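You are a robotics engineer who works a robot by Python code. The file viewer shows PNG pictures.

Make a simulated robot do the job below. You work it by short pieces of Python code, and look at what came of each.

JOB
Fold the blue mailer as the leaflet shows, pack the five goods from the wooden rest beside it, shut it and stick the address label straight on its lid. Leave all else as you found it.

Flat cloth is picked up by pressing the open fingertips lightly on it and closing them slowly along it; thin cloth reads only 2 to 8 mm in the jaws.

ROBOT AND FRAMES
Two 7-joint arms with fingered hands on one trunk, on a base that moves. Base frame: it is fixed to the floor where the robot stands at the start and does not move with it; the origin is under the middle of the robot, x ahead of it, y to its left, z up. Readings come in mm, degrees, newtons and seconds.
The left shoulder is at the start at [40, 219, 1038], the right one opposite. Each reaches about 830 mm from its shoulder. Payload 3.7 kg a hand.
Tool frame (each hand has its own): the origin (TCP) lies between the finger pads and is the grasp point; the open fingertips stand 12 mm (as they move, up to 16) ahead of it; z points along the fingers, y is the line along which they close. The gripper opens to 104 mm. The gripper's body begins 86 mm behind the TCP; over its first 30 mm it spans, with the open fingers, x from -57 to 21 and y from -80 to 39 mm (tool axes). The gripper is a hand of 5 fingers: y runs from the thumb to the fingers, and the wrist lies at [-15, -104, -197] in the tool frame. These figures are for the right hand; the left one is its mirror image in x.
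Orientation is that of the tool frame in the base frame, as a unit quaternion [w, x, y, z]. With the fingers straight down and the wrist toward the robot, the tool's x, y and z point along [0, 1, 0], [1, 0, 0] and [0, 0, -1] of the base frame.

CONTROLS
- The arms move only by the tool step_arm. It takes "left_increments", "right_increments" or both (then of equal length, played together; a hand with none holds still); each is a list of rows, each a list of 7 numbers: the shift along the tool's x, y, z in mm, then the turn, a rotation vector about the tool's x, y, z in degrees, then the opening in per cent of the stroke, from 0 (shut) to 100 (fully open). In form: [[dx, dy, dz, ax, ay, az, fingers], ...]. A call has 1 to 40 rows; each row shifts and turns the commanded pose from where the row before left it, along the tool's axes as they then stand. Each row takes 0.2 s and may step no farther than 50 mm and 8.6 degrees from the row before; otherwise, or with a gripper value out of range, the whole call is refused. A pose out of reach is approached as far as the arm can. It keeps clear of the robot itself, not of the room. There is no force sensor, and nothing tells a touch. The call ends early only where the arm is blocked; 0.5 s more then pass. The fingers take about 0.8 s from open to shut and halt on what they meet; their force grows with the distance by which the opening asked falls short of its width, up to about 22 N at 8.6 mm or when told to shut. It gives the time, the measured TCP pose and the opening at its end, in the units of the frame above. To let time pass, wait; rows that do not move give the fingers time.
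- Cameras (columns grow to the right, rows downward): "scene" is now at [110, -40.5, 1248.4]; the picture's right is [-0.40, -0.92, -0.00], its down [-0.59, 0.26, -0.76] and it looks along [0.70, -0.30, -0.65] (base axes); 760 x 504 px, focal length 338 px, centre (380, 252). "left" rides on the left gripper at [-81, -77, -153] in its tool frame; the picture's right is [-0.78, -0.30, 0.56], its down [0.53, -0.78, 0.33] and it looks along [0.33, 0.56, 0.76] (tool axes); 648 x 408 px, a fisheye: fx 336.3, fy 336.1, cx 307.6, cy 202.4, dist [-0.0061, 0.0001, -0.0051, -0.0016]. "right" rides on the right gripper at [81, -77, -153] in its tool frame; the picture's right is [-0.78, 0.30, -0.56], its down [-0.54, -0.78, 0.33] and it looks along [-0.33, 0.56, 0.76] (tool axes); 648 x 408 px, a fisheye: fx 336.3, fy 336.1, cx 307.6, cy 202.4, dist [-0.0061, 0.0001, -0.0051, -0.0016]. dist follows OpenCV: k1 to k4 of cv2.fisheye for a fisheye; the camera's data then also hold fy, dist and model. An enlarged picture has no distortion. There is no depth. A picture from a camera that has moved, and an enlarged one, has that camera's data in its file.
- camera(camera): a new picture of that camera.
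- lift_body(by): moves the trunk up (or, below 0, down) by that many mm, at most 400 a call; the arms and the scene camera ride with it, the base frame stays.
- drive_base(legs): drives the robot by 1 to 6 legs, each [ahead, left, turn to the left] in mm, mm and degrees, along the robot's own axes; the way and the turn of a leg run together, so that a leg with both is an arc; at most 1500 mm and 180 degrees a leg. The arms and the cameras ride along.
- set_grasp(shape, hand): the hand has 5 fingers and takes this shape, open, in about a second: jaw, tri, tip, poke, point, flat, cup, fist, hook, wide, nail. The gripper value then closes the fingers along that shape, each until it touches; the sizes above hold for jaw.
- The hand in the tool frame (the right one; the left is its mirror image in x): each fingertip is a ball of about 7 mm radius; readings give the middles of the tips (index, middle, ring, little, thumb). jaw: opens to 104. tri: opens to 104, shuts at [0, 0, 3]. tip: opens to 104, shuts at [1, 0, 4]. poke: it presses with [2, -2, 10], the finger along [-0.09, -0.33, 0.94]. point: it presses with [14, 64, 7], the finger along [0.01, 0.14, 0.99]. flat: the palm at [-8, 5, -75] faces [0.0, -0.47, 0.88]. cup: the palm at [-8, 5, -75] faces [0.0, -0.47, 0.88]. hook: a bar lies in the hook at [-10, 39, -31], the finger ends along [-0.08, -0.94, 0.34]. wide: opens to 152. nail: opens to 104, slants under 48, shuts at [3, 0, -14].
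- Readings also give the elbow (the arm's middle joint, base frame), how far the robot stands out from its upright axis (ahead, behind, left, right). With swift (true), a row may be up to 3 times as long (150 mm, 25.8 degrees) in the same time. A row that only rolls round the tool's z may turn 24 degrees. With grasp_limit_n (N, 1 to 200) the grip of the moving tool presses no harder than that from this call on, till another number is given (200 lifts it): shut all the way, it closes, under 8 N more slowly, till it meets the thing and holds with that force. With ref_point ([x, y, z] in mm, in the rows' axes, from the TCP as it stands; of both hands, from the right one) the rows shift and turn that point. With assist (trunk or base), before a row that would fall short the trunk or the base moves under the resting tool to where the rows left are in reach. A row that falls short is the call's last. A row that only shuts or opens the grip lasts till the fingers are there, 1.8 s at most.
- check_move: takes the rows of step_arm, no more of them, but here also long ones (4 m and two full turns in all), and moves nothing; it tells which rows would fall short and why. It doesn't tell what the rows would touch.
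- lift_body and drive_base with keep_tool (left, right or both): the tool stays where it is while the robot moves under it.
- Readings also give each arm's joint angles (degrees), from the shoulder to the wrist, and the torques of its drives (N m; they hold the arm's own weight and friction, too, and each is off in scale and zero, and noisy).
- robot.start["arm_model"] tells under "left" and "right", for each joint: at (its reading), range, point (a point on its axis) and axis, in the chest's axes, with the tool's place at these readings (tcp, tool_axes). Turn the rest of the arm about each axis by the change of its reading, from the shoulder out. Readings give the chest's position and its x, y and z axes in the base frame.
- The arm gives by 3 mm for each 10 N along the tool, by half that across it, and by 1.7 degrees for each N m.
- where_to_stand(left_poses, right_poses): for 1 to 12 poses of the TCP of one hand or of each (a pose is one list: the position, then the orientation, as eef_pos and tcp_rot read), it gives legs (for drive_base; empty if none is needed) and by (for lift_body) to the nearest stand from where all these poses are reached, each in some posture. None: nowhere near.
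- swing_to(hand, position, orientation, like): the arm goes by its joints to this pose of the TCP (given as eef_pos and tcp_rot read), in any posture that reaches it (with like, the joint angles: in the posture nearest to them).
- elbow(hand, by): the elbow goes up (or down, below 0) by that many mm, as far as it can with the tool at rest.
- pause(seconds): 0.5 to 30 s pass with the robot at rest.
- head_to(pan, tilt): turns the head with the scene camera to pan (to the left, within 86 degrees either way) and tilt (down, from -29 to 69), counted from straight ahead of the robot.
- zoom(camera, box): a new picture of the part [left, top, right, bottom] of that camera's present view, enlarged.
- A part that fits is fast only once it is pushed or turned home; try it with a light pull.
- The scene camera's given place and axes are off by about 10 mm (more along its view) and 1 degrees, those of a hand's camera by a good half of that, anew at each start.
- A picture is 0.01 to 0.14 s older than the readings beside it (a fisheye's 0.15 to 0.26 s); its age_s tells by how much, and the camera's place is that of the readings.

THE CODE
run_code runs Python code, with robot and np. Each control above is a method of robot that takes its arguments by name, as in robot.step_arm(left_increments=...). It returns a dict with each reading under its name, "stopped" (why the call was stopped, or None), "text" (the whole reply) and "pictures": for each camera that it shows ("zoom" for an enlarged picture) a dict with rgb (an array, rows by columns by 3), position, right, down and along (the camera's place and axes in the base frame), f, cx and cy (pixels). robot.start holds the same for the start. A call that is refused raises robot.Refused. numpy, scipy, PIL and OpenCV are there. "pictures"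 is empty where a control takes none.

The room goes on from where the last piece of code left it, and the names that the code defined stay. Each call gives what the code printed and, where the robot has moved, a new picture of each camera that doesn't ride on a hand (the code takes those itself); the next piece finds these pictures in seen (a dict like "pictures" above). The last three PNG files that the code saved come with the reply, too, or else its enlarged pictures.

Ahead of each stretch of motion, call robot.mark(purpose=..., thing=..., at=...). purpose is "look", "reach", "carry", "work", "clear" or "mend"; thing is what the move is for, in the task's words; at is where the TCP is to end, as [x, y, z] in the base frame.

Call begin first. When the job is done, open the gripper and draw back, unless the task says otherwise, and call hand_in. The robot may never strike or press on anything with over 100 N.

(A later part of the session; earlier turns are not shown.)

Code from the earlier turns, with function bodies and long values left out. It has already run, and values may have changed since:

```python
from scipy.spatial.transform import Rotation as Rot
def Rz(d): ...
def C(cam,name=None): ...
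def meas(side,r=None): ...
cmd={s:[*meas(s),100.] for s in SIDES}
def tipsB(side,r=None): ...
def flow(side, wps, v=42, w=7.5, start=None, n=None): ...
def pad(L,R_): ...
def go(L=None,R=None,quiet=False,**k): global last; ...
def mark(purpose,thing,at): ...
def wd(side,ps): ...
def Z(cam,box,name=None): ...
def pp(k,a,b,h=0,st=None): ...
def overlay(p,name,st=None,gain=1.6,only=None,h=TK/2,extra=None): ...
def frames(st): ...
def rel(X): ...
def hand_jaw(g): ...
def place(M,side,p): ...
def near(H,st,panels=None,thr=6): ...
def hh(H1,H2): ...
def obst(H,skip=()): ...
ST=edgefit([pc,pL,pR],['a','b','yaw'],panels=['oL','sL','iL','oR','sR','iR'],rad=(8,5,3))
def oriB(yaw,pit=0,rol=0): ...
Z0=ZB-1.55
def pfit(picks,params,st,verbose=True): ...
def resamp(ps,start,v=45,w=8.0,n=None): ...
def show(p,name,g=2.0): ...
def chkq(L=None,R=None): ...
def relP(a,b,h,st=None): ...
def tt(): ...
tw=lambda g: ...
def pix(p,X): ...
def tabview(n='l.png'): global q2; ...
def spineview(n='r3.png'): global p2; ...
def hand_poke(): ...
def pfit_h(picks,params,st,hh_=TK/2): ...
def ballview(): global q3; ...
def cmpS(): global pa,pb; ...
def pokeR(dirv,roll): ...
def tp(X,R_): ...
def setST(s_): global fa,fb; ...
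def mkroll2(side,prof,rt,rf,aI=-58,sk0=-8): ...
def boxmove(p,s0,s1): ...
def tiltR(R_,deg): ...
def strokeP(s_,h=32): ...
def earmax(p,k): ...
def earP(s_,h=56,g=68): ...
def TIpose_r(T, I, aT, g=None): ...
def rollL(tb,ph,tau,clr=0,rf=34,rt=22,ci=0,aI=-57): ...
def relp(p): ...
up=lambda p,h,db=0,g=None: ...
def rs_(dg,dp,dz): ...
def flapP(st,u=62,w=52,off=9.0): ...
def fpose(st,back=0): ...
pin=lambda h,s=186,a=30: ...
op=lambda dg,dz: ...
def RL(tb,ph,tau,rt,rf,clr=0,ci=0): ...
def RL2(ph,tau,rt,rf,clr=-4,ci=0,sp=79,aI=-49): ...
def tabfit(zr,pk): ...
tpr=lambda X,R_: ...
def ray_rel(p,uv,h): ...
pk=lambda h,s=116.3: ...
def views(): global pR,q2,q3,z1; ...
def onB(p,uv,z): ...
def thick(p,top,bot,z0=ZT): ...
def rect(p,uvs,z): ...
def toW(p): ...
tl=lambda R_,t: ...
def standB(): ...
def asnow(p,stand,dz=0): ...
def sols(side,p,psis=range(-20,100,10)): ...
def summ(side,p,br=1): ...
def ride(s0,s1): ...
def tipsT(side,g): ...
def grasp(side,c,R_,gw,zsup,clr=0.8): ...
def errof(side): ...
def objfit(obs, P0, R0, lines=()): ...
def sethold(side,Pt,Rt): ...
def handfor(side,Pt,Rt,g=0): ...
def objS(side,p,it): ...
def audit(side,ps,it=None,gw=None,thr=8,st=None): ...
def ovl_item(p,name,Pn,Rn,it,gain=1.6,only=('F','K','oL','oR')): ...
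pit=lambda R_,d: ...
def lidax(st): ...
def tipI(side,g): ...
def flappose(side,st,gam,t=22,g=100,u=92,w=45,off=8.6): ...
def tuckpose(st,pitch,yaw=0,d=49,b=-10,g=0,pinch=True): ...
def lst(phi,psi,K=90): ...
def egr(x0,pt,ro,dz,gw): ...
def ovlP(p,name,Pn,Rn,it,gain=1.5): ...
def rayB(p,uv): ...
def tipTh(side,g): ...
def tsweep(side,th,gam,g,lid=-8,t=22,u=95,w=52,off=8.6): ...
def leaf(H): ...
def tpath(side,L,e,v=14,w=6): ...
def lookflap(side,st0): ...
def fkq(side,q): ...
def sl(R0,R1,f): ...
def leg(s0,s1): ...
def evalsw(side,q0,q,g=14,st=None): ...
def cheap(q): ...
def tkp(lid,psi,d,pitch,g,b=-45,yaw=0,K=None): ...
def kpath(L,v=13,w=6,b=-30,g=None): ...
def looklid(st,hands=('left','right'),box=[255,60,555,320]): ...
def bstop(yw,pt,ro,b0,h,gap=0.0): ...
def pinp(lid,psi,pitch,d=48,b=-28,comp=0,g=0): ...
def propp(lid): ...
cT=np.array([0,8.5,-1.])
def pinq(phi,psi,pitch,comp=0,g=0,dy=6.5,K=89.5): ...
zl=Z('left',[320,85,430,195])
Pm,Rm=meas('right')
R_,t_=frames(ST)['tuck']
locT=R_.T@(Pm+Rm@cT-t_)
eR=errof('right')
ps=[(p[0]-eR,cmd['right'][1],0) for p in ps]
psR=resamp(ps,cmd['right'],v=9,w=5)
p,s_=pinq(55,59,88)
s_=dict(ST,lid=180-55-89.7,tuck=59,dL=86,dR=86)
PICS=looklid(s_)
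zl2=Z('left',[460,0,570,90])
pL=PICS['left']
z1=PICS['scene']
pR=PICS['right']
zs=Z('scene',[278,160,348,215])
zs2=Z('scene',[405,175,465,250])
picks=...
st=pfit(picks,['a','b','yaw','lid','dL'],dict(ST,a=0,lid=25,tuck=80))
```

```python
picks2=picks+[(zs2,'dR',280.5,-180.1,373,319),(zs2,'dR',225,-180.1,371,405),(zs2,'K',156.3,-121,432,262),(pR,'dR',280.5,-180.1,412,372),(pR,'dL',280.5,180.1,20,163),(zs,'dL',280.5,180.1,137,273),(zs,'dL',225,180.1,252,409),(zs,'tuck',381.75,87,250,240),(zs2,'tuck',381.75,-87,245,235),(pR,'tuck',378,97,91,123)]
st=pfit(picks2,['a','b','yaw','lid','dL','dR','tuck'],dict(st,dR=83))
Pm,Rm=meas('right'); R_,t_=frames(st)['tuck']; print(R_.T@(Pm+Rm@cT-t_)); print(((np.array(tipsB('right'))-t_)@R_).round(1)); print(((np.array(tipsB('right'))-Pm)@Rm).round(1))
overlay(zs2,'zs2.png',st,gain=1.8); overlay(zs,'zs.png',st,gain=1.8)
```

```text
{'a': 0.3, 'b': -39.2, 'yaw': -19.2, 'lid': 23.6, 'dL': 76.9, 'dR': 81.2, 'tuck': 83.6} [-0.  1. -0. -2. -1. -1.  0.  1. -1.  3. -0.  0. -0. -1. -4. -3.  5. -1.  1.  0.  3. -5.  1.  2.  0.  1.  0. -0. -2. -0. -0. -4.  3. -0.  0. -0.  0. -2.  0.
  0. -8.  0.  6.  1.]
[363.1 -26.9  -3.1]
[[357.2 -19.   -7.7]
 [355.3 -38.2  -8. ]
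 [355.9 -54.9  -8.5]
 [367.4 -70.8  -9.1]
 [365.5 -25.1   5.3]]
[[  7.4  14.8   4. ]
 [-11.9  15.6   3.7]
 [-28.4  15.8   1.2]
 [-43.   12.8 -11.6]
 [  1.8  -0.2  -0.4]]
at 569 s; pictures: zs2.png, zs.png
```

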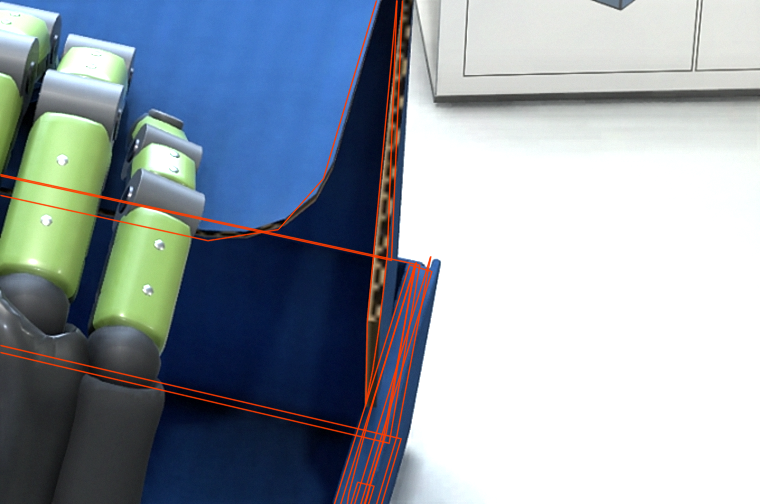

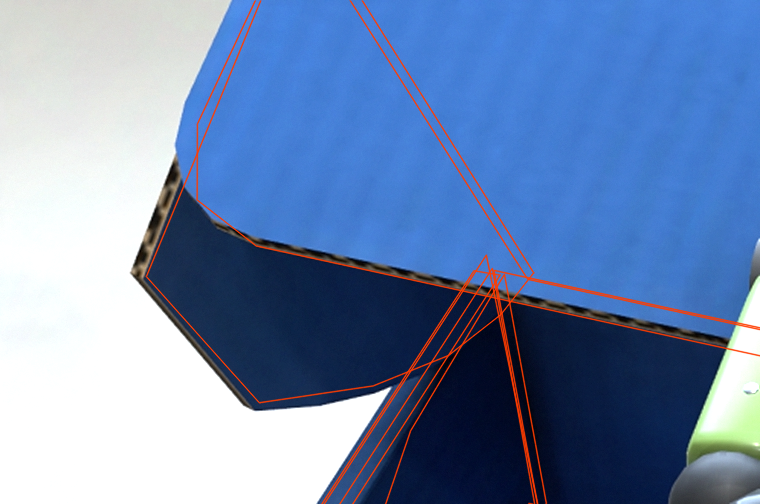

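```python
ST.update({k:float(st[k]) for k in ['a','b','yaw','lid','tuck','dL','dR']})
fa=Rz(ST['yaw'])@[1.,0,0]; fb=Rz(ST['yaw'])@[0,1.,0]
def corner(side,phi,th,g,gam=-40,t=35,u=105,w=36,phi0=None,psi=60,out=0):
    sg=1 if side=='left' else -1; k='dL' if side=='left' else 'dR'
    st=dict(ST,lid=180-phi-ST['K'],tuck=psi); st[k]=th
    o,U,N=lidax(dict(st,lid=180-(phi0 or phi)-ST['K'])); S=sg*fb
    z=-S*np.cos(np.radians(t))-U*np.sin(np.radians(t)); y=-N; R_=np.column_stack([np.cross(y,z),y,z])
    R_=Rot.from_rotvec(U*np.radians(sg*gam)).as_matrix()@R_
    X=pp(k,156.3+u,sg*(111.8+w),-8.6,st)+out*S; return (X-R_@tipTh(side,g),R_,g),st
def loc(side,p,st,k='lid'):
    R_,t_=frames(st)[k]; T=tipsT(side,p[2])@p[1].T+p[0]; L=(T-t_)@R_; L[:,0]-=156.3; return L.round(0)
for gam,t in [(-30,20),(-40,20),(-40,35),(-30,35),(-50,35)]:
    for phi in (66,45,28):
        p,s_=corner('left',phi,92,48,gam,t,phi0=phi*0.5+24); H=place(hand_jaw(48),'left',p)
        print(gam,t,phi,p[0].round(0),loc('left',p,s_)[:3].tolist(),[x[:3] for x in near(H,s_,thr=5) if not(x[2]=='thumb' and x[1]=='dL')][:2],obst(H)[0],wd('left',[p]),summ('left',p,1)[-36:],round(np.degrees(Rot.from_matrix(p[1].T@cmd['left'][1]).magnitude())))
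```

```text
-30 20 66 [ 61.  51. 977.] [[119.0, 84.0, -17.0], [103.0, 89.0, -22.0], [90.0, 96.0, -30.0]] [] 152 [609.] . 30 [71, 14, -27, 17, -70, 98, 129] 61
-30 20 45 [ 35.  60. 949.] [[109.0, 84.0, -18.0], [93.0, 89.0, -21.0], [78.0, 96.0, -26.0]] [] 119 [587.] . 40 [58, 23, -32, 40, -57, 91, 125] 59
-30 20 28 [ 23.  64. 921.] [[101.0, 84.0, -18.0], [84.0, 89.0, -19.0], [69.0, 96.0, -21.0]] [] 87 [582.] . 40 [52, 24, -30, 43, -56, 90, 115] 59
-40 20 66 [ 57.  47. 976.] [[118.0, 75.0, -10.0], [102.0, 79.0, -16.0], [89.0, 86.0, -25.0]] [(1.2, 'lid', 'index')] 152 [627.] none 62
-40 20 45 [ 32.  56. 947.] [[109.0, 75.0, -12.0], [93.0, 79.0, -15.0], [78.0, 86.0, -21.0]] [(2.8, 'lid', 'index')] 119 [598.] . 60 [68, 22, -56, 31, -45, 93, 118] 60
-40 20 28 [ 20.  60. 918.] [[102.0, 75.0, -12.0], [85.0, 79.0, -12.0], [70.0, 86.0, -16.0]] [(2.8, 'lid', 'index'), (3.6, 'lid', 'middle')] 88 [587.] . 50 [59, 24, -43, 40, -53, 92, 112] 59
-40 35 66 [ 57.  47. 976.] [[116.0, 74.0, -9.0], [104.0, 81.0, -18.0], [94.0, 90.0, -28.0]] [(0.5, 'lid', 'index')] 152 [582.] . 40 [66, 21, -35, 43, -71, 89, 133] 49
-40 35 45 [ 31.  56. 947.] [[108.0, 74.0, -11.0], [94.0, 81.0, -17.0], [82.0, 90.0, -25.0]] [(1.9, 'lid', 'index')] 119 [549.] . 30 [51, 22, -20, 60, -78, 88, 128] 48
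-40 35 28 [ 19.  60. 918.] [[101.0, 74.0, -11.0], [86.0, 81.0, -14.0], [73.0, 90.0, -21.0]] [(1.9, 'lid', 'index')] 88 [535.] . 30 [44, 24, -17, 65, -77, 85, 119] 48
-30 35 66 [ 61.  51. 978.] [[118.0, 83.0, -16.0], [105.0, 91.0, -23.0], [94.0, 101.0, -32.0]] [] 152 [565.] . 30 [57, 21, -22, 53, -78, 85, 141] 47
-30 35 45 [ 35.  60. 949.] [[108.0, 83.0, -18.0], [94.0, 91.0, -22.0], [82.0, 101.0, -29.0]] [] 119 [538.] . 30 [46, 24, -17, 64, -74, 81, 132] 46
-30 35 28 [ 22.  64. 921.] [[100.0, 83.0, -18.0], [85.0, 91.0, -20.0], [73.0, 101.0, -25.0]] [] 73 [530.] . 30 [39, 25, -15, 67, -71, 79, 120] 48
-50 35 66 [ 52.  44. 974.] [[115.0, 67.0, -1.0], [103.0, 73.0, -10.0], [93.0, 80.0, -22.0]] [(-7.9, 'lid', 'index'), (1.5, 'lid', 'middle')] 152 [598.] . 60 [77, 19, -58, 32, -57, 92, 122] 53
-50 35 45 [ 27.  53. 945.] [[108.0, 67.0, -2.0], [94.0, 73.0, -9.0], [82.0, 80.0, -19.0]] [(-6.6, 'lid', 'index'), (0.3, 'lid', 'middle')] 119 [558.] . 40 [58, 24, -32, 56, -74, 90, 123] 51
-50 35 28 [ 15.  57. 916.] [[102.0, 67.0, -2.0], [87.0, 73.0, -7.0], [74.0, 80.0, -15.0]] [(-6.5, 'lid', 'index'), (-1.8, 'lid', 'middle')] 88 [539.] . 30 [48, 22, -20, 64, -82, 90, 117] 51
at 569 s; pictures: none, as the robot has not moved
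```

```python
R_,t_=frames(ST)['tuck']; locT=R_.T@(Pm+Rm@cT-t_)
eR=np.array([0.3,1.5,1.5]); eL=np.array([-2.5,2.5,2])
pe=pinq(69,72,88)[0]; pe=(pe[0]-eR,cmd['right'][1],0); print(pe[0],cmd['right'][0])
c0=corner('left',68,80,58,-35,35,phi0=57,out=22)[0]; c1,s1_=corner('left',68,93,58,-35,35,phi0=57)
psL=flow('left',[(c0[0]-eL+fb*25+[0,0,6],sl(cmd['left'][1],c0[1],0.85),58),(c0[0]-eL,c0[1],58)],v=30)
psL+=resamp([(c1[0]-eL,c1[1],58)],psL[-1],v=9)
psR=resamp([pe],cmd['right'],n=3)
HR=place(hand_jaw(10),'right',pe)
for p in psL:
    H=place(hand_jaw(p[2]),'left',p); print(p[0].round(0),round(p[2]),[x[:3] for x in near(H,dict(ST,lid=21.5,tuck=72),thr=20)[:2]],hh(H,HR),wd('left',[p]))
print(chkq(psL,psR))
```

```text
[ -34.7  -57.  1013.6] [-40.4 -55.2 994.8]
[ 56. 154. 955.] 10 [] (157, 'cam', 'cam') [453.]
[ 70. 146. 968.] 19 [] (186, 'cam', 'cam') [486.]
[ 78. 135. 977.] 29 [] (192, 'index', 'index') [515.]
[ 83. 122. 983.] 39 [] (183, 'index', 'index') [540.]
[ 86. 107. 986.] 49 [] (170, 'index', 'index') [563.]
[ 86.  91. 987.] 58 [] (157, 'index', 'index') [584.]
[ 78.  68. 981.] 58 [(14.9, 'lid', 'index'), (17.4, 'dL', 'thumb')] (136, 'index', 'index') [595.]
[ 75.  61. 981.] 58 [(9.9, 'dL', 'thumb'), (14.3, 'lid', 'index')] (129, 'index', 'index') [591.]
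[ 72.  55. 980.] 58 [(2.5, 'dL', 'thumb'), (13.7, 'lid', 'index')] (123, 'index', 'index') [587.]
[ 69.  48. 980.] 58 [(-5.0, 'dL', 'thumb'), (13.1, 'lid', 'index')] (117, 'index', 'index') [583.]
[ 66.  41. 980.] 58 [(-6.7, 'dL', 'thumb'), (12.5, 'lid', 'index')] (111, 'index', 'index') [579.]
check 11 : every row is in reach
at 569 s; pictures: scene
```

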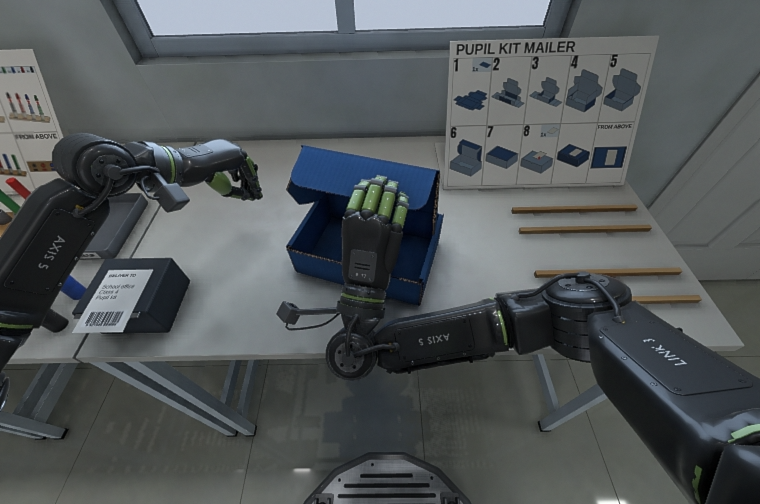

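```python
psL=[(p[0],p[1],min(58,20*(i+1))) for i,p in enumerate(psL)]
mark('work','left dust flap of the mailer (push it inside the wall)',c1[0])
go(psL,psR)
s_=dict(ST,lid=21.3,tuck=72,dL=93)
PICS=looklid(s_)
```

```text
t 571.4 | ["left joints allow a turn about the tool's z of: [10.0, -20.0]", "right joints allow a turn about the tool's z of: [60.0, -240.0]"]
left P [ 64.3  44.8 981.4] err [-1.9  4.1  1.4] rot [-0.4  0.1 -0. ] gap 59.4 q [ 62.  20. -27.  47. -76.  88. 137.]
right P [ -35.2  -55.9 1013.4] err [-0.5  1.1 -0.2] rot [-0.3 -0.1  0.1] gap 11.9 q [  52.   10.  -95.  100.  -75. -105.   84.]
at 571 s; pictures: scene, l.png, r.png, z1.png
```

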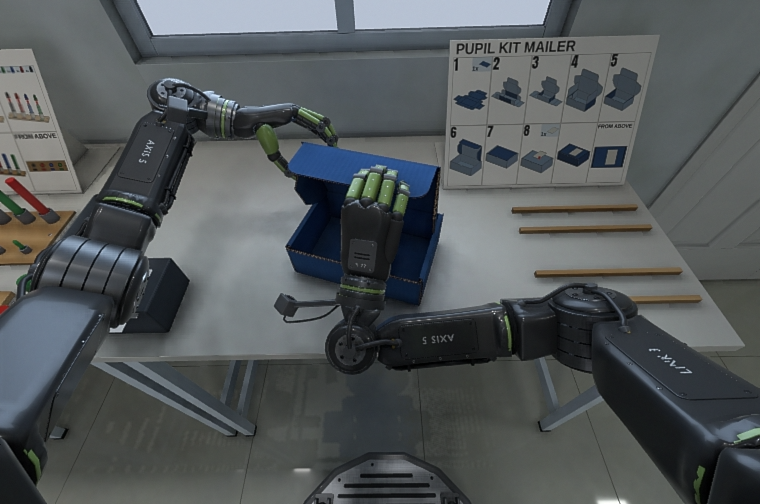

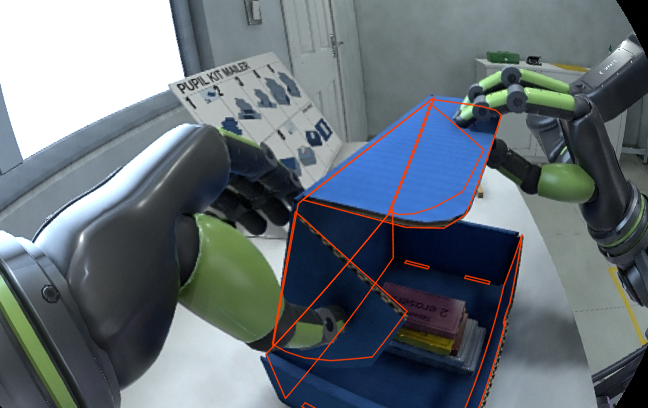

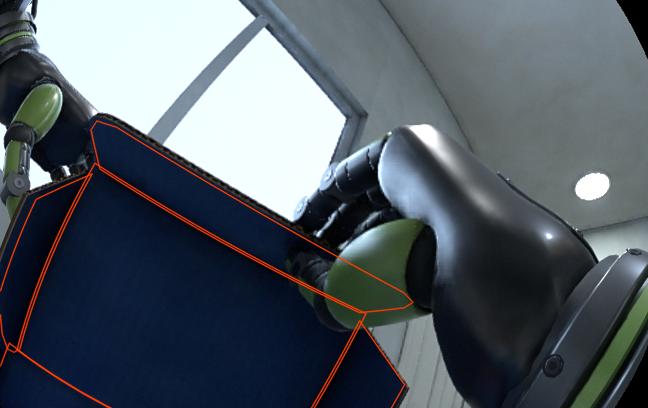

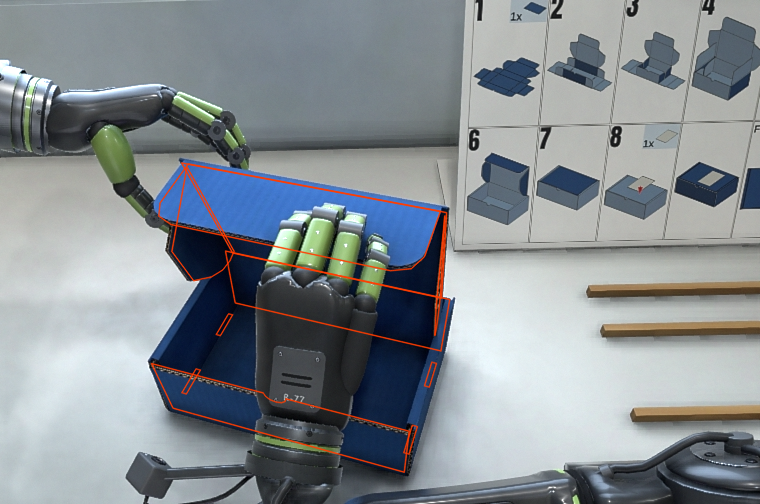

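```python
eR=np.array([-0.3,1.2,0.5]); eL=np.array([-2,4,1.5])
RR=cmd['right'][1]
ps=[pinq(*x)[0] for x in [(64,68,88),(59,65,88)]]; ps=[(p[0]-eR,RR,0) for p in ps]
psR=resamp(ps,cmd['right'],n=4)
c2=corner('left',59,93,58,-35,35,phi0=57)[0]
psL=resamp([(c2[0]-eL,c2[1],58)],cmd['left'],n=4)
mark('work','lid of the mailer (lower it so the dust flaps go inside)',ps[-1][0])
go(psL,psR)
s_=dict(ST,lid=31.3,tuck=65,dL=93,dR=86)
PICS=looklid(s_,hands=('left',))
zs2=Z('scene',[400,180,460,255]); overlay(zs2,'zs2.png',s_,gain=1.9,only=['dR','tuck','K'])
```

```text
t 573.4 | ["left joints allow a turn about the tool's z of: [20.0, -20.0]", "right joints allow a turn about the tool's z of: [50.0, -240.0]"]
left P [ 49.9  46.7 971.9] err [-4.2  3.4  3.9] rot [-0.5  0.   0. ] gap 59.0 q [ 58.  22. -26.  53. -75.  87. 139.]
right P [ -56.6  -48.7 1002.4] err [0.3 0.1 2.3] rot [-0.3 -0.4  0.1] gap 11.8 q [  44.    9.  -91.  100.  -83. -102.   81.]
at 573 s; pictures: scene, l.png, z1.png, zs2.png
```

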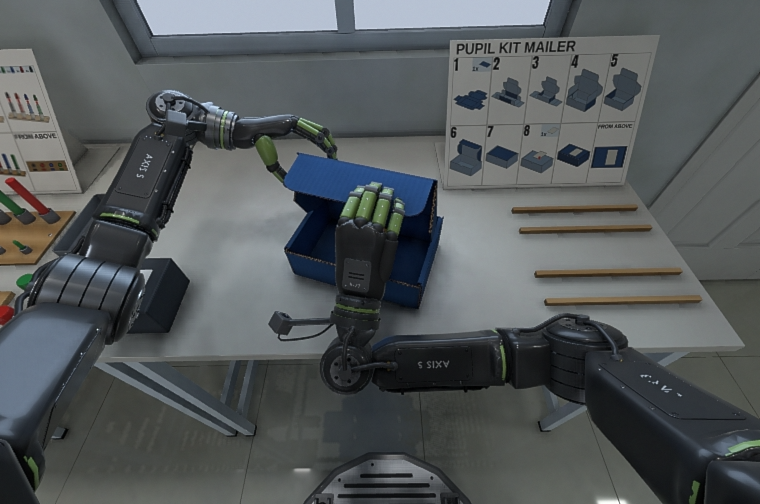

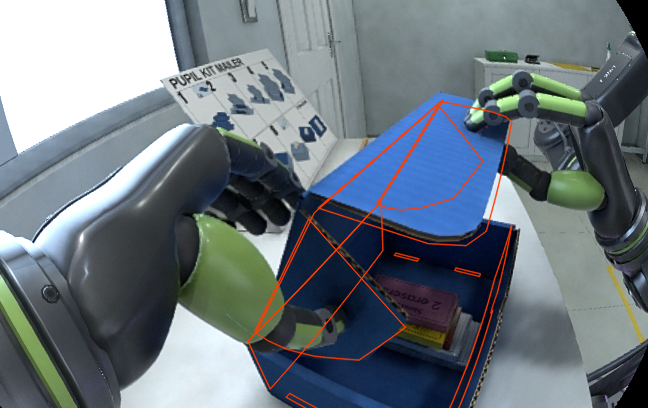

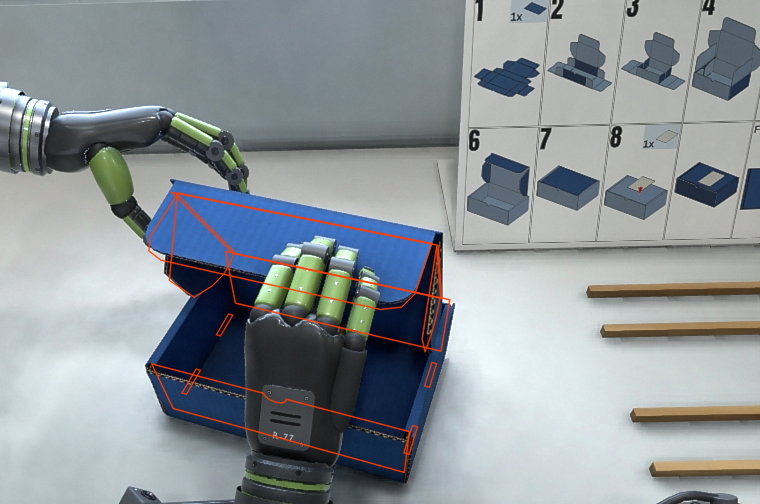

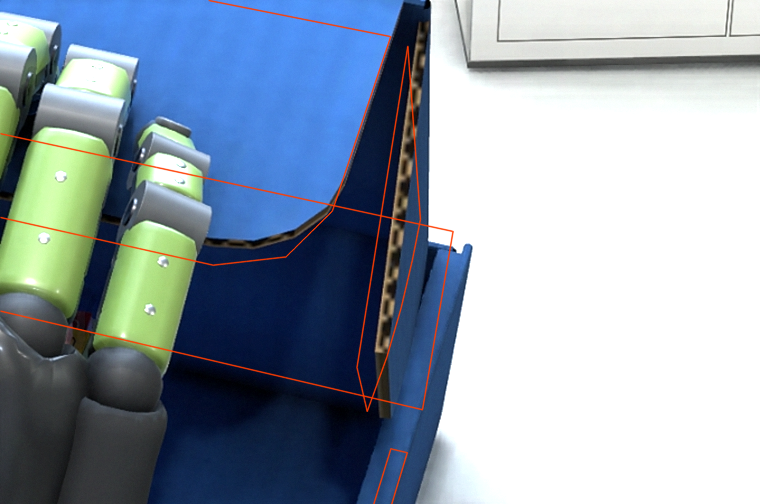

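```python
pL=PICS['left']; z1=PICS['scene']
picks=[(z1,'F',-157.3,120,147,368),(z1,'base',-79.2,123.2,165,414),(z1,'base',-79.2,-123.2,405,483),(z1,'lid',310.5,111.8,173,181),(z1,'lid',310.5,-111.8,441,232),(z1,'dL',280.5,180.1,168,280),(z1,'K',156.3,-118,452,305),
 (pL,'lid',310.5,111.8,306,194),(pL,'lid',310.5,-111.8,441,93),(pL,'dL',280.5,180.1,408,319),(zs2,'dR',280.5,-180.1,383,352),(zs2,'dR',225,-180.1,385,416),(zs2,'K',156.3,-121,464,247),(zs2,'tuck',381.75,-87,250,246)]
st=pfit(picks,['a','b','yaw','lid','dL','dR','tuck'],dict(s_,a=-6,lid=27))
overlay(zs2,'zs2.png',st,gain=1.9,only=['dR','tuck','K','sR']); show(zs2,'zs.png',2.2)
pR=C('right'); overlay(pR,'r.png',st,gain=2.2,only=['lid','tuck','dL','dR','K','F'])
```

```text
{'a': -7.3, 'b': -38.4, 'yaw': -19.7, 'lid': 27.1, 'dL': 93.7, 'dR': 83.9, 'tuck': 71.6} [ 1.  2.  2. -0.  1. -0.  1.  1.  1.  4. -1. -6. -4. -1. -0.  1. -1. -0.  0. -2. -0.  1.  0.  0. -1.  1. -6. -0.]
at 573 s; pictures: zs2.png, zs.png, r.png
```

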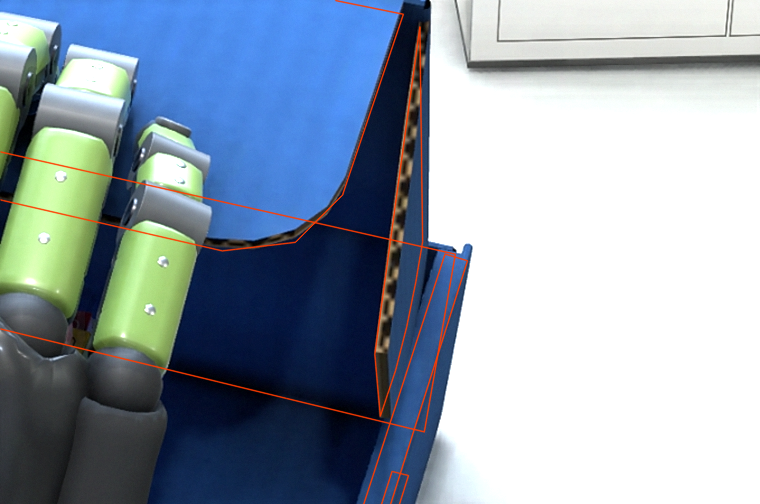

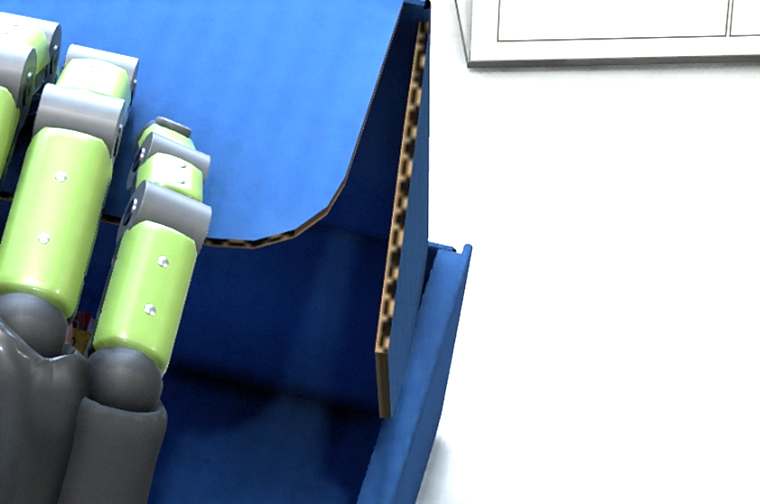

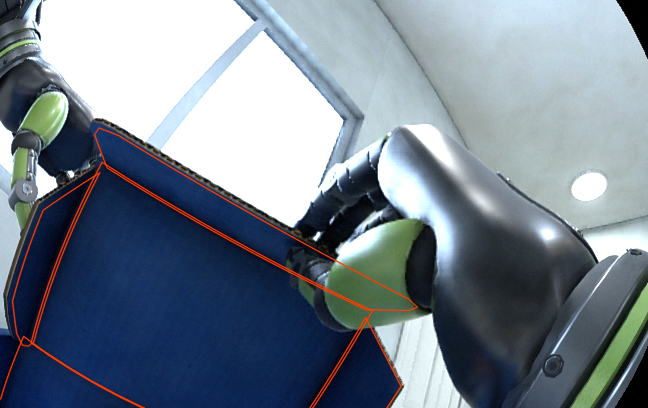

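```python
ST.update({k:float(st[k]) for k in ['a','b','yaw','lid','tuck','dL','dR']})
fa=Rz(ST['yaw'])@[1.,0,0]; fb=Rz(ST['yaw'])@[0,1.,0]
R_,t_=frames(ST)['tuck']; print(((np.array(tipsB('right'))-t_)@R_).round(1))
def push(phi,psi,pitch,g,d=48,dy=0,b=-28,K=89.7,off=8.2):
    st=dict(ST,K=K,lid=180-phi-K,tuck=psi,dL=89,dR=87); R_=oriB(dy,pitch,0)
    return (pp('tuck',310.5+d,b,-off,st)-R_@np.array([-2.5,max(15,7.5+0.515*g),3.9]),R_,g),st
eR=np.array([0,0.5,1.8]); eL=np.array([-4,3.5,3.5])
KP=[(63,71,86,14,47,6),(62.5,70,82,28,47,4),(62,69,78,40,48,2),(58,67,74,42,48,1),(53,65,69,42,48,0),(47,64,63,42,48,0)]
ps=[push(*x) for x in KP]
for p,s_ in ps:
    H=place(hand_jaw(p[2]),'right',p); print(p[0].round(0),[x[:3] for x in near(H,s_,thr=8)[:4]],obst(H))
psR=[(p[0]-eR,p[1],p[2]) for p,_ in ps]; psR=psR[:3]+resamp(psR[3:],psR[2],n=5)
cl=[corner('left',ph,92,58,-35,35,phi0=min(57,ph*0.5+26))[0] for ph in (63,47)]; cl=[(p[0]-eL,p[1],58) for p in cl]
psL=resamp(cl[:1],cmd['left'],n=3)+resamp(cl[1:],cl[0],n=5)
print(cmd['right'][0],cmd['left'][0],cl[0][0],chkq(psL,psR))
```

```text
[[359.1 -20.4  -6.1]
 [358.5 -38.4  -8.6]
 [358.9 -53.4  -7.7]
 [369.3 -70.3  -7.3]
 [366.9 -25.6   5.4]]
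[ -57.  -48. 1004.] [(-1.2, 'tuck', 'middle'), (-0.9, 'tuck', 'index'), (0.3, 'tuck', 'ring'), (3.2, 'tuck', 'little')] (76, 'table', 'wrist')
[-60. -47. 997.] [(-0.9, 'tuck', 'middle'), (-0.7, 'tuck', 'index'), (0.9, 'tuck', 'ring'), (4.4, 'tuck', 'little')] (86, 'table', 'wrist')
[-64. -45. 991.] [(-0.9, 'tuck', 'middle'), (-0.7, 'tuck', 'index'), (1.3, 'tuck', 'ring'), (5.4, 'tuck', 'little')] (98, 'table', 'wrist')
[-75. -41. 984.] [(-0.8, 'tuck', 'middle'), (-0.7, 'tuck', 'index'), (1.6, 'tuck', 'ring'), (7.3, 'tuck', 'little')] (111, 'table', 'wrist')
[-87. -37. 975.] [(-0.8, 'tuck', 'middle'), (-0.6, 'tuck', 'index'), (2.1, 'tuck', 'ring')] (126, 'table', 'cam')
[-101.  -32.  962.] [(-0.8, 'tuck', 'middle'), (-0.6, 'tuck', 'index'), (2.6, 'tuck', 'ring')] (126, 'table', 'thumb')
[ -56.9  -48.8 1000.1] [ 54.1  43.2 968. ] [ 54.5  42.8 971.9] check 8 : every row is in reach
at 573 s; pictures: scene
```

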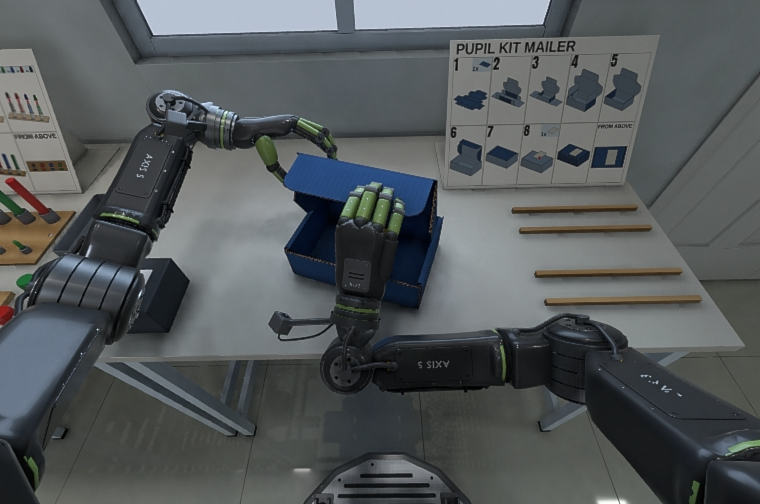

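```python
psL=[tuple(cmd['left'])]*3+resamp(cl[1:],cmd['left'],n=5)
go(psL,psR)
s_=ps[-1][1]
PICS=looklid(dict(s_,dL=92),hands=('left',))
zs2=Z('scene',[395,195,460,280]); overlay(zs2,'zs2.png',s_,gain=1.9,only=['dR','tuck','K'])
```

```text
t 575.5 | ["left joints allow a turn about the tool's z of: [30.0, -30.0]", "right joints allow a turn about the tool's z of: [20.0, -250.0]"]
left P [ 31.2  53.2 952.2] err [-3.6  3.4  2.1] rot [-0.4  0.2  0.1] gap 59.9 q [ 50.  24. -21.  62. -75.  84. 133.]
right P [-102.5  -29.1  960.6] err [-1.3  3.2  0.6] rot [-0.1  0.   0.1] gap 42.7 q [  28.   -2.  -80.  106.  -78. -104.   65.]
at 576 s; pictures: scene, l.png, z1.png, zs2.png
```

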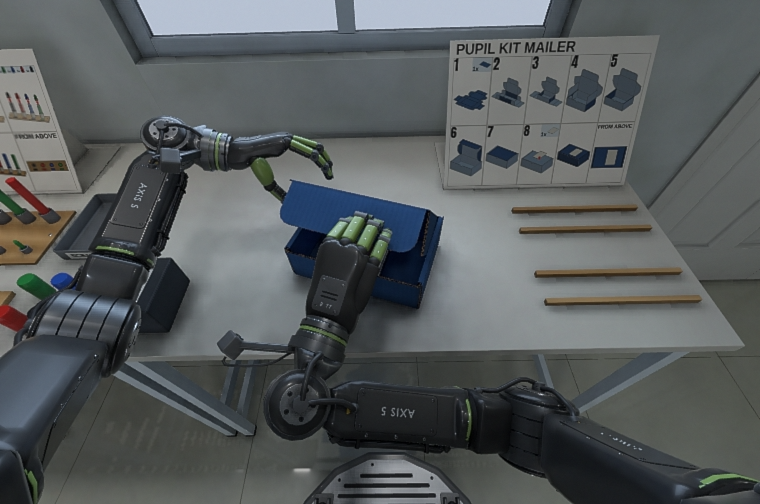

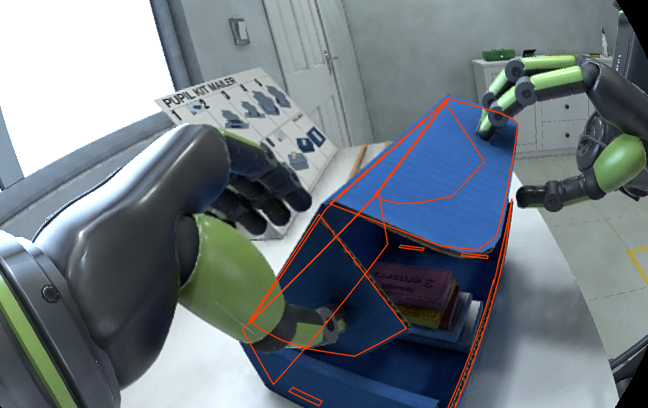

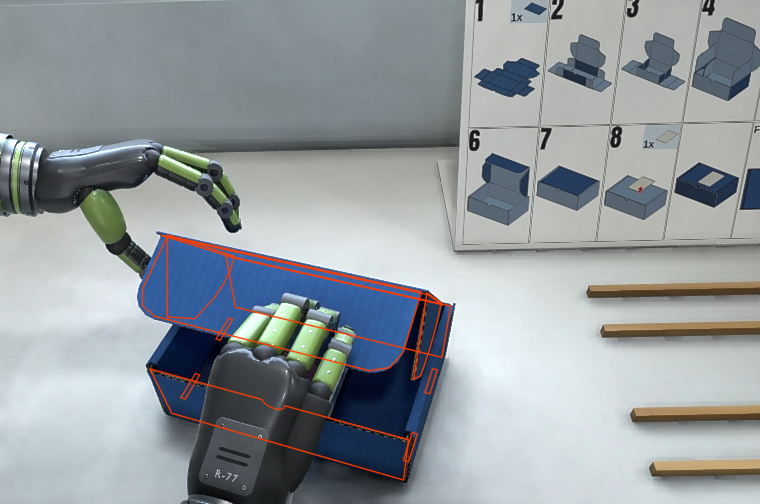

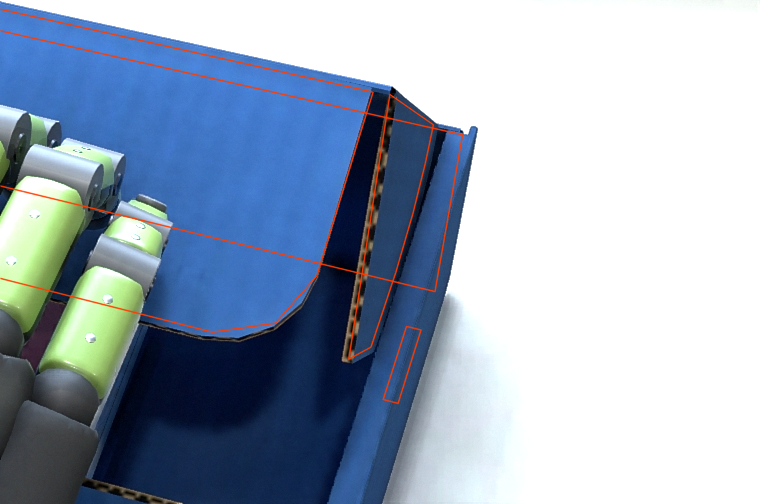

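```python
ST.update(lid=s_['lid'],tuck=64,dL=88,dR=87)
def stopP(yw,pt,ro,b0,h,st):
    R_=oriB(yw,pt,ro)
    for a0 in np.arange(130,80,-0.5):
        p=(relP(a0,b0,h),R_,0); n=near(place(hand_jaw(0),'left',p),st,thr=0.5,panels=['K','lid'])
        if n: return p,a0,n[0]
s30=dict(ST,lid=180-34-89.7)
for yw,pt,ro in [(-35,5,0),(-50,10,0),(-50,20,0),(-65,15,0),(-50,10,-12),(-65,20,-8),(-35,0,-12),(-75,20,0),(-35,15,-20)]:
    p,a0,n=stopP(yw,pt,ro,10,62,s30); H=place(hand_jaw(0),'left',p)
    print(yw,pt,ro,a0,n,[x[:3] for x in near(H,ST,thr=10,panels=['lid'])[:1]],wd('left',[p]),summ('left',p,1)[-40:],round(np.degrees(Rot.from_matrix(p[1].T@cmd['left'][1]).magnitude())))
```

```text
-35 5 0 109.0 (0.3, 'K', 'thumb', [156, 23], 'out') [(-1.5, 'lid', 'cam')] [541.]  e.g. 20 [52, 0, -25, 63, -138, 74, 151] 42
-50 10 0 107.0 (0.4, 'K', 'thumb', [156, 29], 'out') [(-9.5, 'lid', 'cam')] [560.]  e.g. 30 [56, 5, -33, 55, -116, 71, 133] 35
-50 20 0 127.5 (0.5, 'lid', 'cam', [308, 59], 'out') [(-28.5, 'lid', 'cam')] [571.]  e.g. 30 [56, 6, -32, 49, -105, 63, 122] 29
-65 15 0 102.5 (0.2, 'K', 'thumb', [156, 34], 'out') [(-20.2, 'lid', 'cam')] [588.]  e.g. 30 [62, 3, -32, 39, -102, 76, 109] 33
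-50 10 -12 104.0 (0.2, 'K', 'thumb', [156, 32], 'out') [(0.2, 'lid', 'thumb')] [589.]  e.g. 30 [63, 3, -32, 39, -107, 75, 130] 27
-65 20 -8 102.5 (0.3, 'K', 'thumb', [156, 41], 'out') [(-19.6, 'lid', 'cam')] [609.]  e.g. 30 [70, -1, -32, 17, -93, 79, 100] 24
-35 0 -12 103.5 (0.2, 'K', 'thumb', [156, 23], 'out') [(0.2, 'lid', 'thumb')] [575.] e.g. 20 [59, -1, -24, 48, -130, 79, 149] 38
-75 20 0 99.5 (0.2, 'K', 'thumb', [156, 41], 'out') [(-22.9, 'lid', 'cam')] [614.] none 34
-35 15 -20 111.0 (0.4, 'K', 'thumb', [156, 34], 'out') [(0.4, 'lid', 'thumb')] [568.]  e.g. 30 [55, 7, -31, 51, -107, 65, 148] 25
at 576 s; pictures: none, as the robot has not moved
```

```python
eR=np.array([-1.2,2.8,0.8]); eL=np.array([-3.3,3,2])
s33=dict(ST,lid=180-33-89.7,tuck=66)
pS,a0,n=stopP(-40,2,-8,-8,62,s33); print(a0,n,wd('left',[pS]))
RL0=cmd['left'][1]; PL0=cmd['left'][0]
psL=flow('left',[(PL0+fb*10+fa*16+[0,0,10],sl(RL0,pS[1],0.1),50),(relP(85,70,140),sl(RL0,pS[1],0.55),10),(pS[0]-eL+fa*16+fb*8+[0,0,26],pS[1],0),(pS[0]-eL+fa*8,pS[1],0)],v=30,w=6.5)
kp=[push(*x) for x in [(40,64,59,42),(33,66,56,42)]]
psR=resamp([(p[0]-eR,p[1],p[2]) for p,_ in kp],cmd['right'],n=5)
(a_,b_),n=pad(psL,psR)
for i,(p,q) in enumerate(zip(a_,b_)):
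    s_=dict(ST,lid=180-89.7-(47-14*min(1,(i+1)/5)))
    H=place(hand_jaw(p[2]),'left',p); H2=place(hand_jaw(42),'right',q); print(p[0].round(0),round(p[2]),[x[:3] for x in near(H,s_,thr=25)[:2]],'|',q[0].round(0),[x[:3] for x in near(H2,s_,thr=30,panels=['F'])[:1]],hh(H,H2))
print(chkq(psL,psR))
```

```text
104.0 (0.1, 'K', 'thumb', [156, 8], 'out') [568.]
[ 58.  53. 960.] 47 [(4.4, 'dL', 'thumb'), (4.8, 'lid', 'thumb')] | [-106.  -31.  953.] [] (148, 'index', 'index')
[ 77.  37. 955.] 32 [(11.0, 'dL', 'thumb'), (11.0, 'lid', 'thumb')] | [-111.  -31.  946.] [] (164, 'index', 'index')
[ 92.  11. 947.] 17 [] | [-115.  -29.  938.] [] (173, 'cam', 'index')
[ 99. -13. 937.] 9 [] | [-118.  -28.  930.] [] (156, 'cam', 'index')
[104. -41. 924.] 6 [] | [-122.  -27.  921.] [] (143, 'cam', 'index')
[108. -67. 907.] 3 [] | [-122.  -27.  921.] [] (127, 'cam', 'index')
[109. -82. 888.] 0 [] | [-122.  -27.  921.] [] (116, 'cam', 'index')
[ 99. -87. 862.] 0 [(10.5, 'K', 'thumb'), (10.5, 'lid', 'thumb')] | [-122.  -27.  921.] [] (93, 'cam', 'index')
check 8 : every row is in reach
at 576 s; pictures: scene
```

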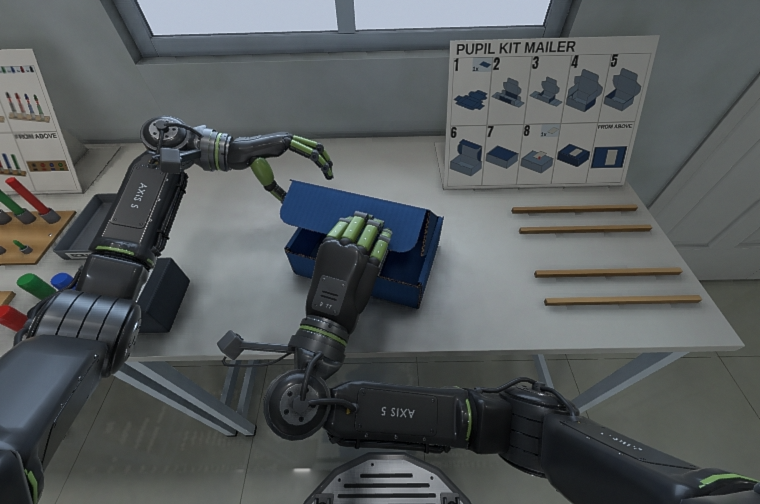

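```python
psL=flow('left',[(PL0+fb*20+fa*18+[0,0,14],sl(RL0,pS[1],0.1),44),(relP(90,85,148),sl(RL0,pS[1],0.55),4),(pS[0]-eL+fa*18+fb*8+[0,0,28],pS[1],0),(pS[0]-eL+fa*6,pS[1],0)],v=30,w=6.5)
for i,p in enumerate(psL):
    s_=dict(ST,lid=180-89.7-(47-14*min(1,(i+1)/5))); print([x[:3] for x in near(place(hand_jaw(min(58,p[2]+12)),'left',p),s_,thr=25)[:1]],end=' ')
mark('reach','back wall of the mailer (left hand as a stop while the right lowers the lid)',pS[0])
go(psL,psR)
PICS=looklid(s33,box=[245,130,475,330])
```

```text
[(15.6, 'dL', 'thumb')] [(18.0, 'dL', 'thumb')] [] [] [] [] [] [] [(5.2, 'K', 'thumb')] t 578.5 | ["left joints allow a turn about the tool's z of: [20.0, -10.0]", "right joints allow a turn about the tool's z of: [10.0, -220.0]"]
left P [ 95.6 -81.2 866.6] err [-1.2  4.9  4.3] rot [-0.1 -0.1  0.1] gap 0.0 q [  66.    6.  -50.   49. -107.   67.  151.]
right P [-122.6  -26.1  922.2] err [-0.5  0.7  0.9] rot [ 0.  -0.  -0.1] gap 43.2 q [  23.   -3.  -81.  106.  -76. -106.   67.]
at 579 s; pictures: scene, l.png, r.png, z1.png
```

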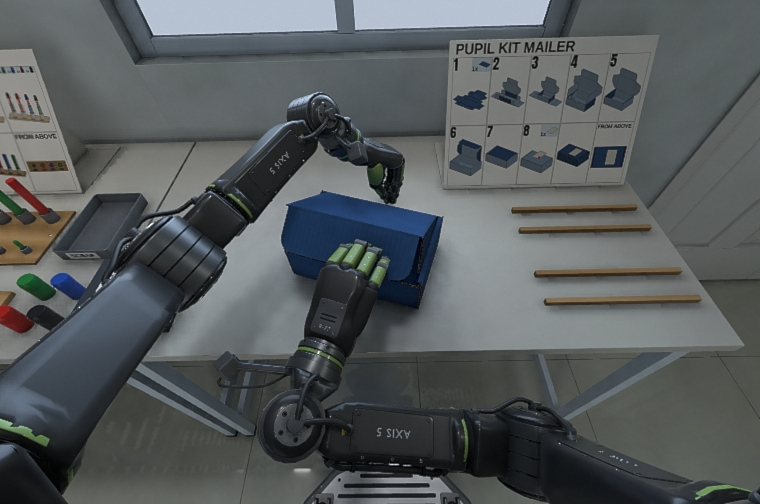

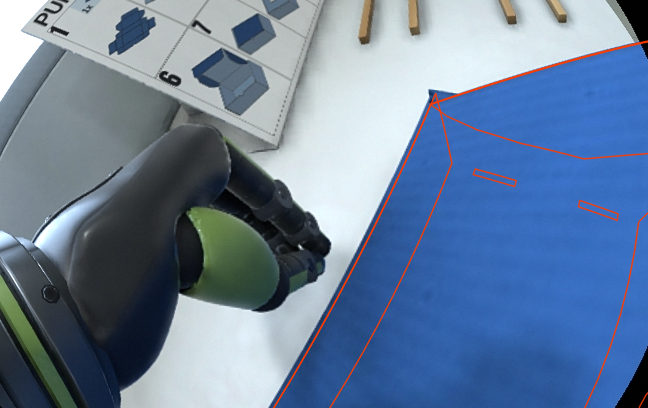

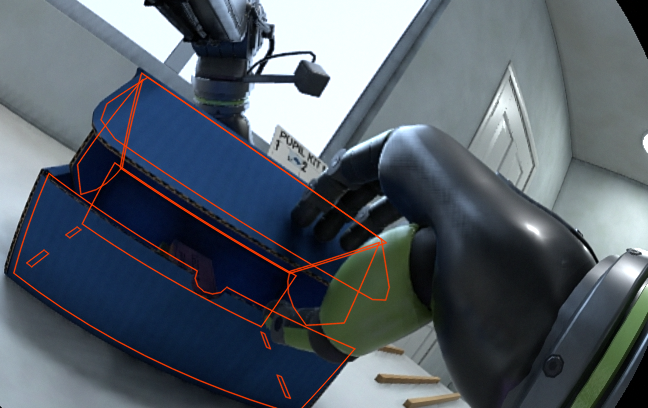

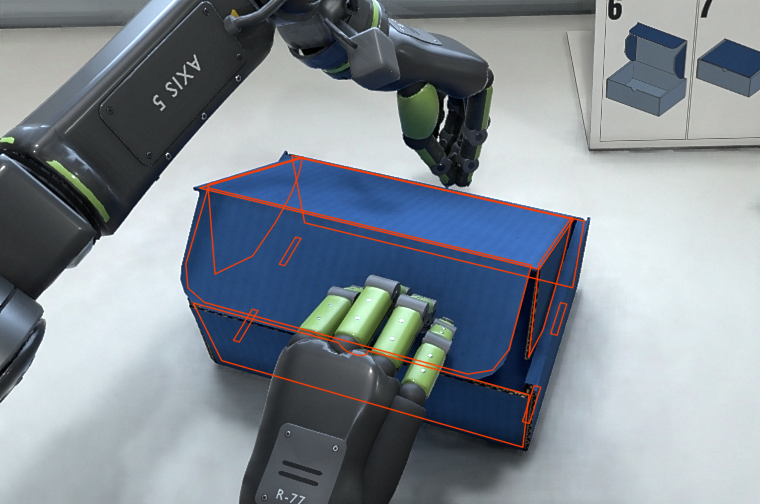

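```python
zr=Z('right',[0,55,230,300]); overlay(zr,'zr.png',s33,gain=2.0,only=['lid','tuck','F'])
zs2=Z('scene',[385,215,450,315]); overlay(zs2,'zs2.png',s33,gain=2.0,only=['lid','tuck','F'])
zl=Z('left',[230,200,390,350]); overlay(zl,'zl.png',s33,gain=1.5,only=['lid','K'])
print(near(place(hand_jaw(0),'left',(*meas('left'),0)),s33,thr=20)[:2]); print(np.array([rel(x) for x in tipsB('left')]).round(1)-[0,0,Z0]); print(ST)
```

```text
[(7.5, 'K', 'thumb', [156, 11], 'out'), (7.5, 'lid', 'thumb', [156, 11], 'out')]
[[108.6 -12.   61.4]
 [119.9   1.5  60. ]
 [133.2  13.   60.6]
 [143.8  25.1  70.6]
 [108.7  -3.6  62.2]]
{'base': 0.0, 'F': np.float64(85.56559112486165), 'K': 89.7, 'lid': 43.3, 'tuck': 64, 'eFL': 90, 'eKL': 90, 'oL': np.float64(89.25858643808702), 'sL': 87, 'iL': 93, 'dL': 88, 'eFR': 90, 'eKR': 90, 'oR': np.float64(89.5062004403523), 'sR': 85, 'iR': 95, 'dR': 87, 'a': -7.3282823286346215, 'b': -38.403500460644345, 'yaw': -19.701452901473047, 'dz': 0.0, 'pit': 0.0, 'rol': 0.0}
at 579 s; pictures: zr.png, zs2.png, zl.png
```

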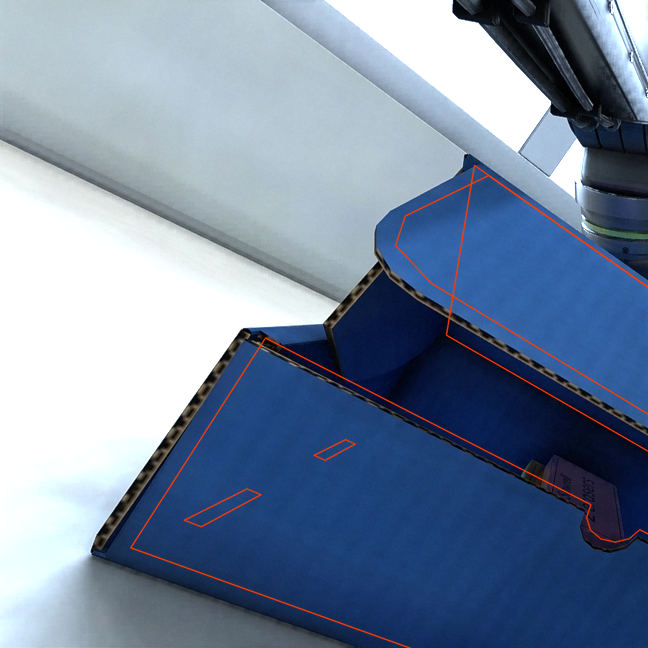

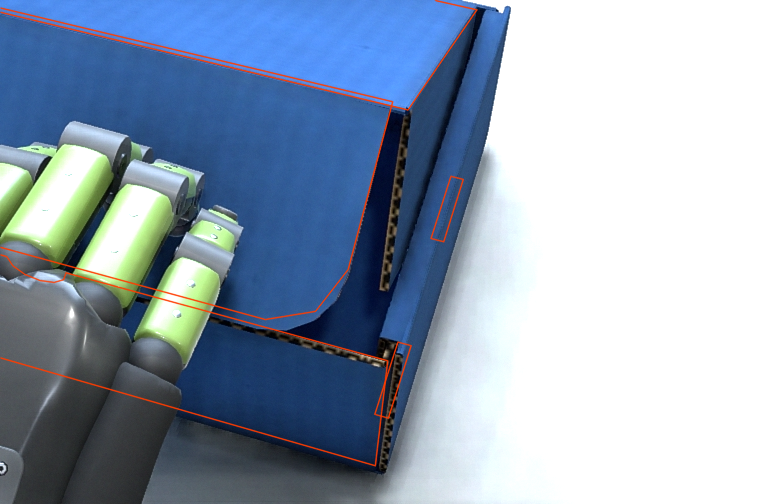

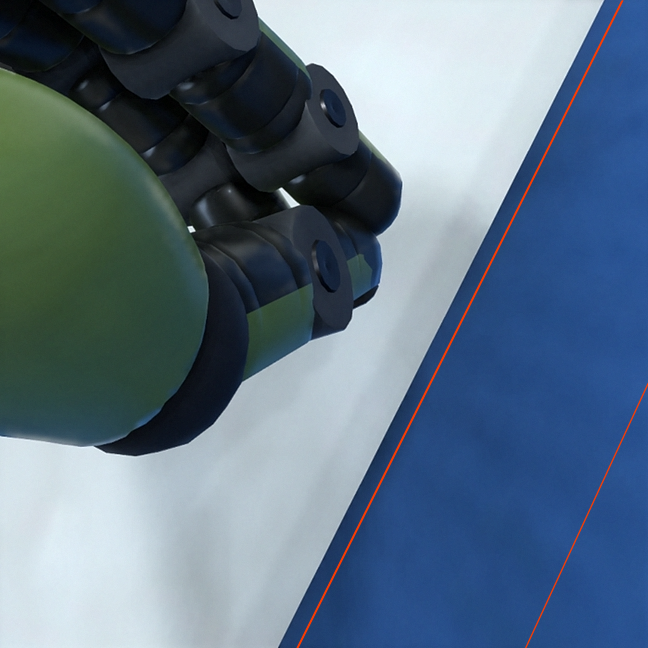

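```python
eR=np.array([-0.6,1.0,0.9])
PL=cmd['left'][0].copy(); RLs=cmd['left'][1]
psL=[(PL-fa*5+[0,0,-3],RLs,0),(PL-fa*9.5+[0,0,-4],RLs,0)]
kp=[push(*x) for x in [(33,66,56,42,48),(33.5,80,56,42,46.5)]]
psR=[tuple(cmd['right'])]+resamp([(p[0]-eR,p[1],p[2]) for p,_ in kp[1:]],cmd['right'],n=2)
mark('work','tuck flap of the mailer (push it in behind the front wall)',push(21,101,56,42,43)[0][0])
go(psL,psR)
s_=kp[-1][1]
PICS=looklid(s_,hands=('right',),box=[245,130,475,330])
zl=Z('left',[230,200,390,350]); overlay(zl,'zl.png',s_,gain=1.5,only=['lid','K'])
```

```text
t 580.3 | ["left joints allow a turn about the tool's z of: [20.0, -10.0]", "right joints allow a turn about the tool's z of: [10.0, -230.0]"]
left P [ 84.4 -80.9 863.6] err [-3.5  1.9  5.3] rot [-0.1 -0.1  0.1] gap 0.0 q [  64.    8.  -50.   53. -108.   67.  153.]
right P [-116.5  -26.   914.1] err [-1.   1.6  0.6] rot [ 0.  -0.  -0.1] gap 44.4 q [  23.   -3.  -80.  104.  -75. -105.   69.]
at 580 s; pictures: scene, r.png, z1.png, zl.png
```

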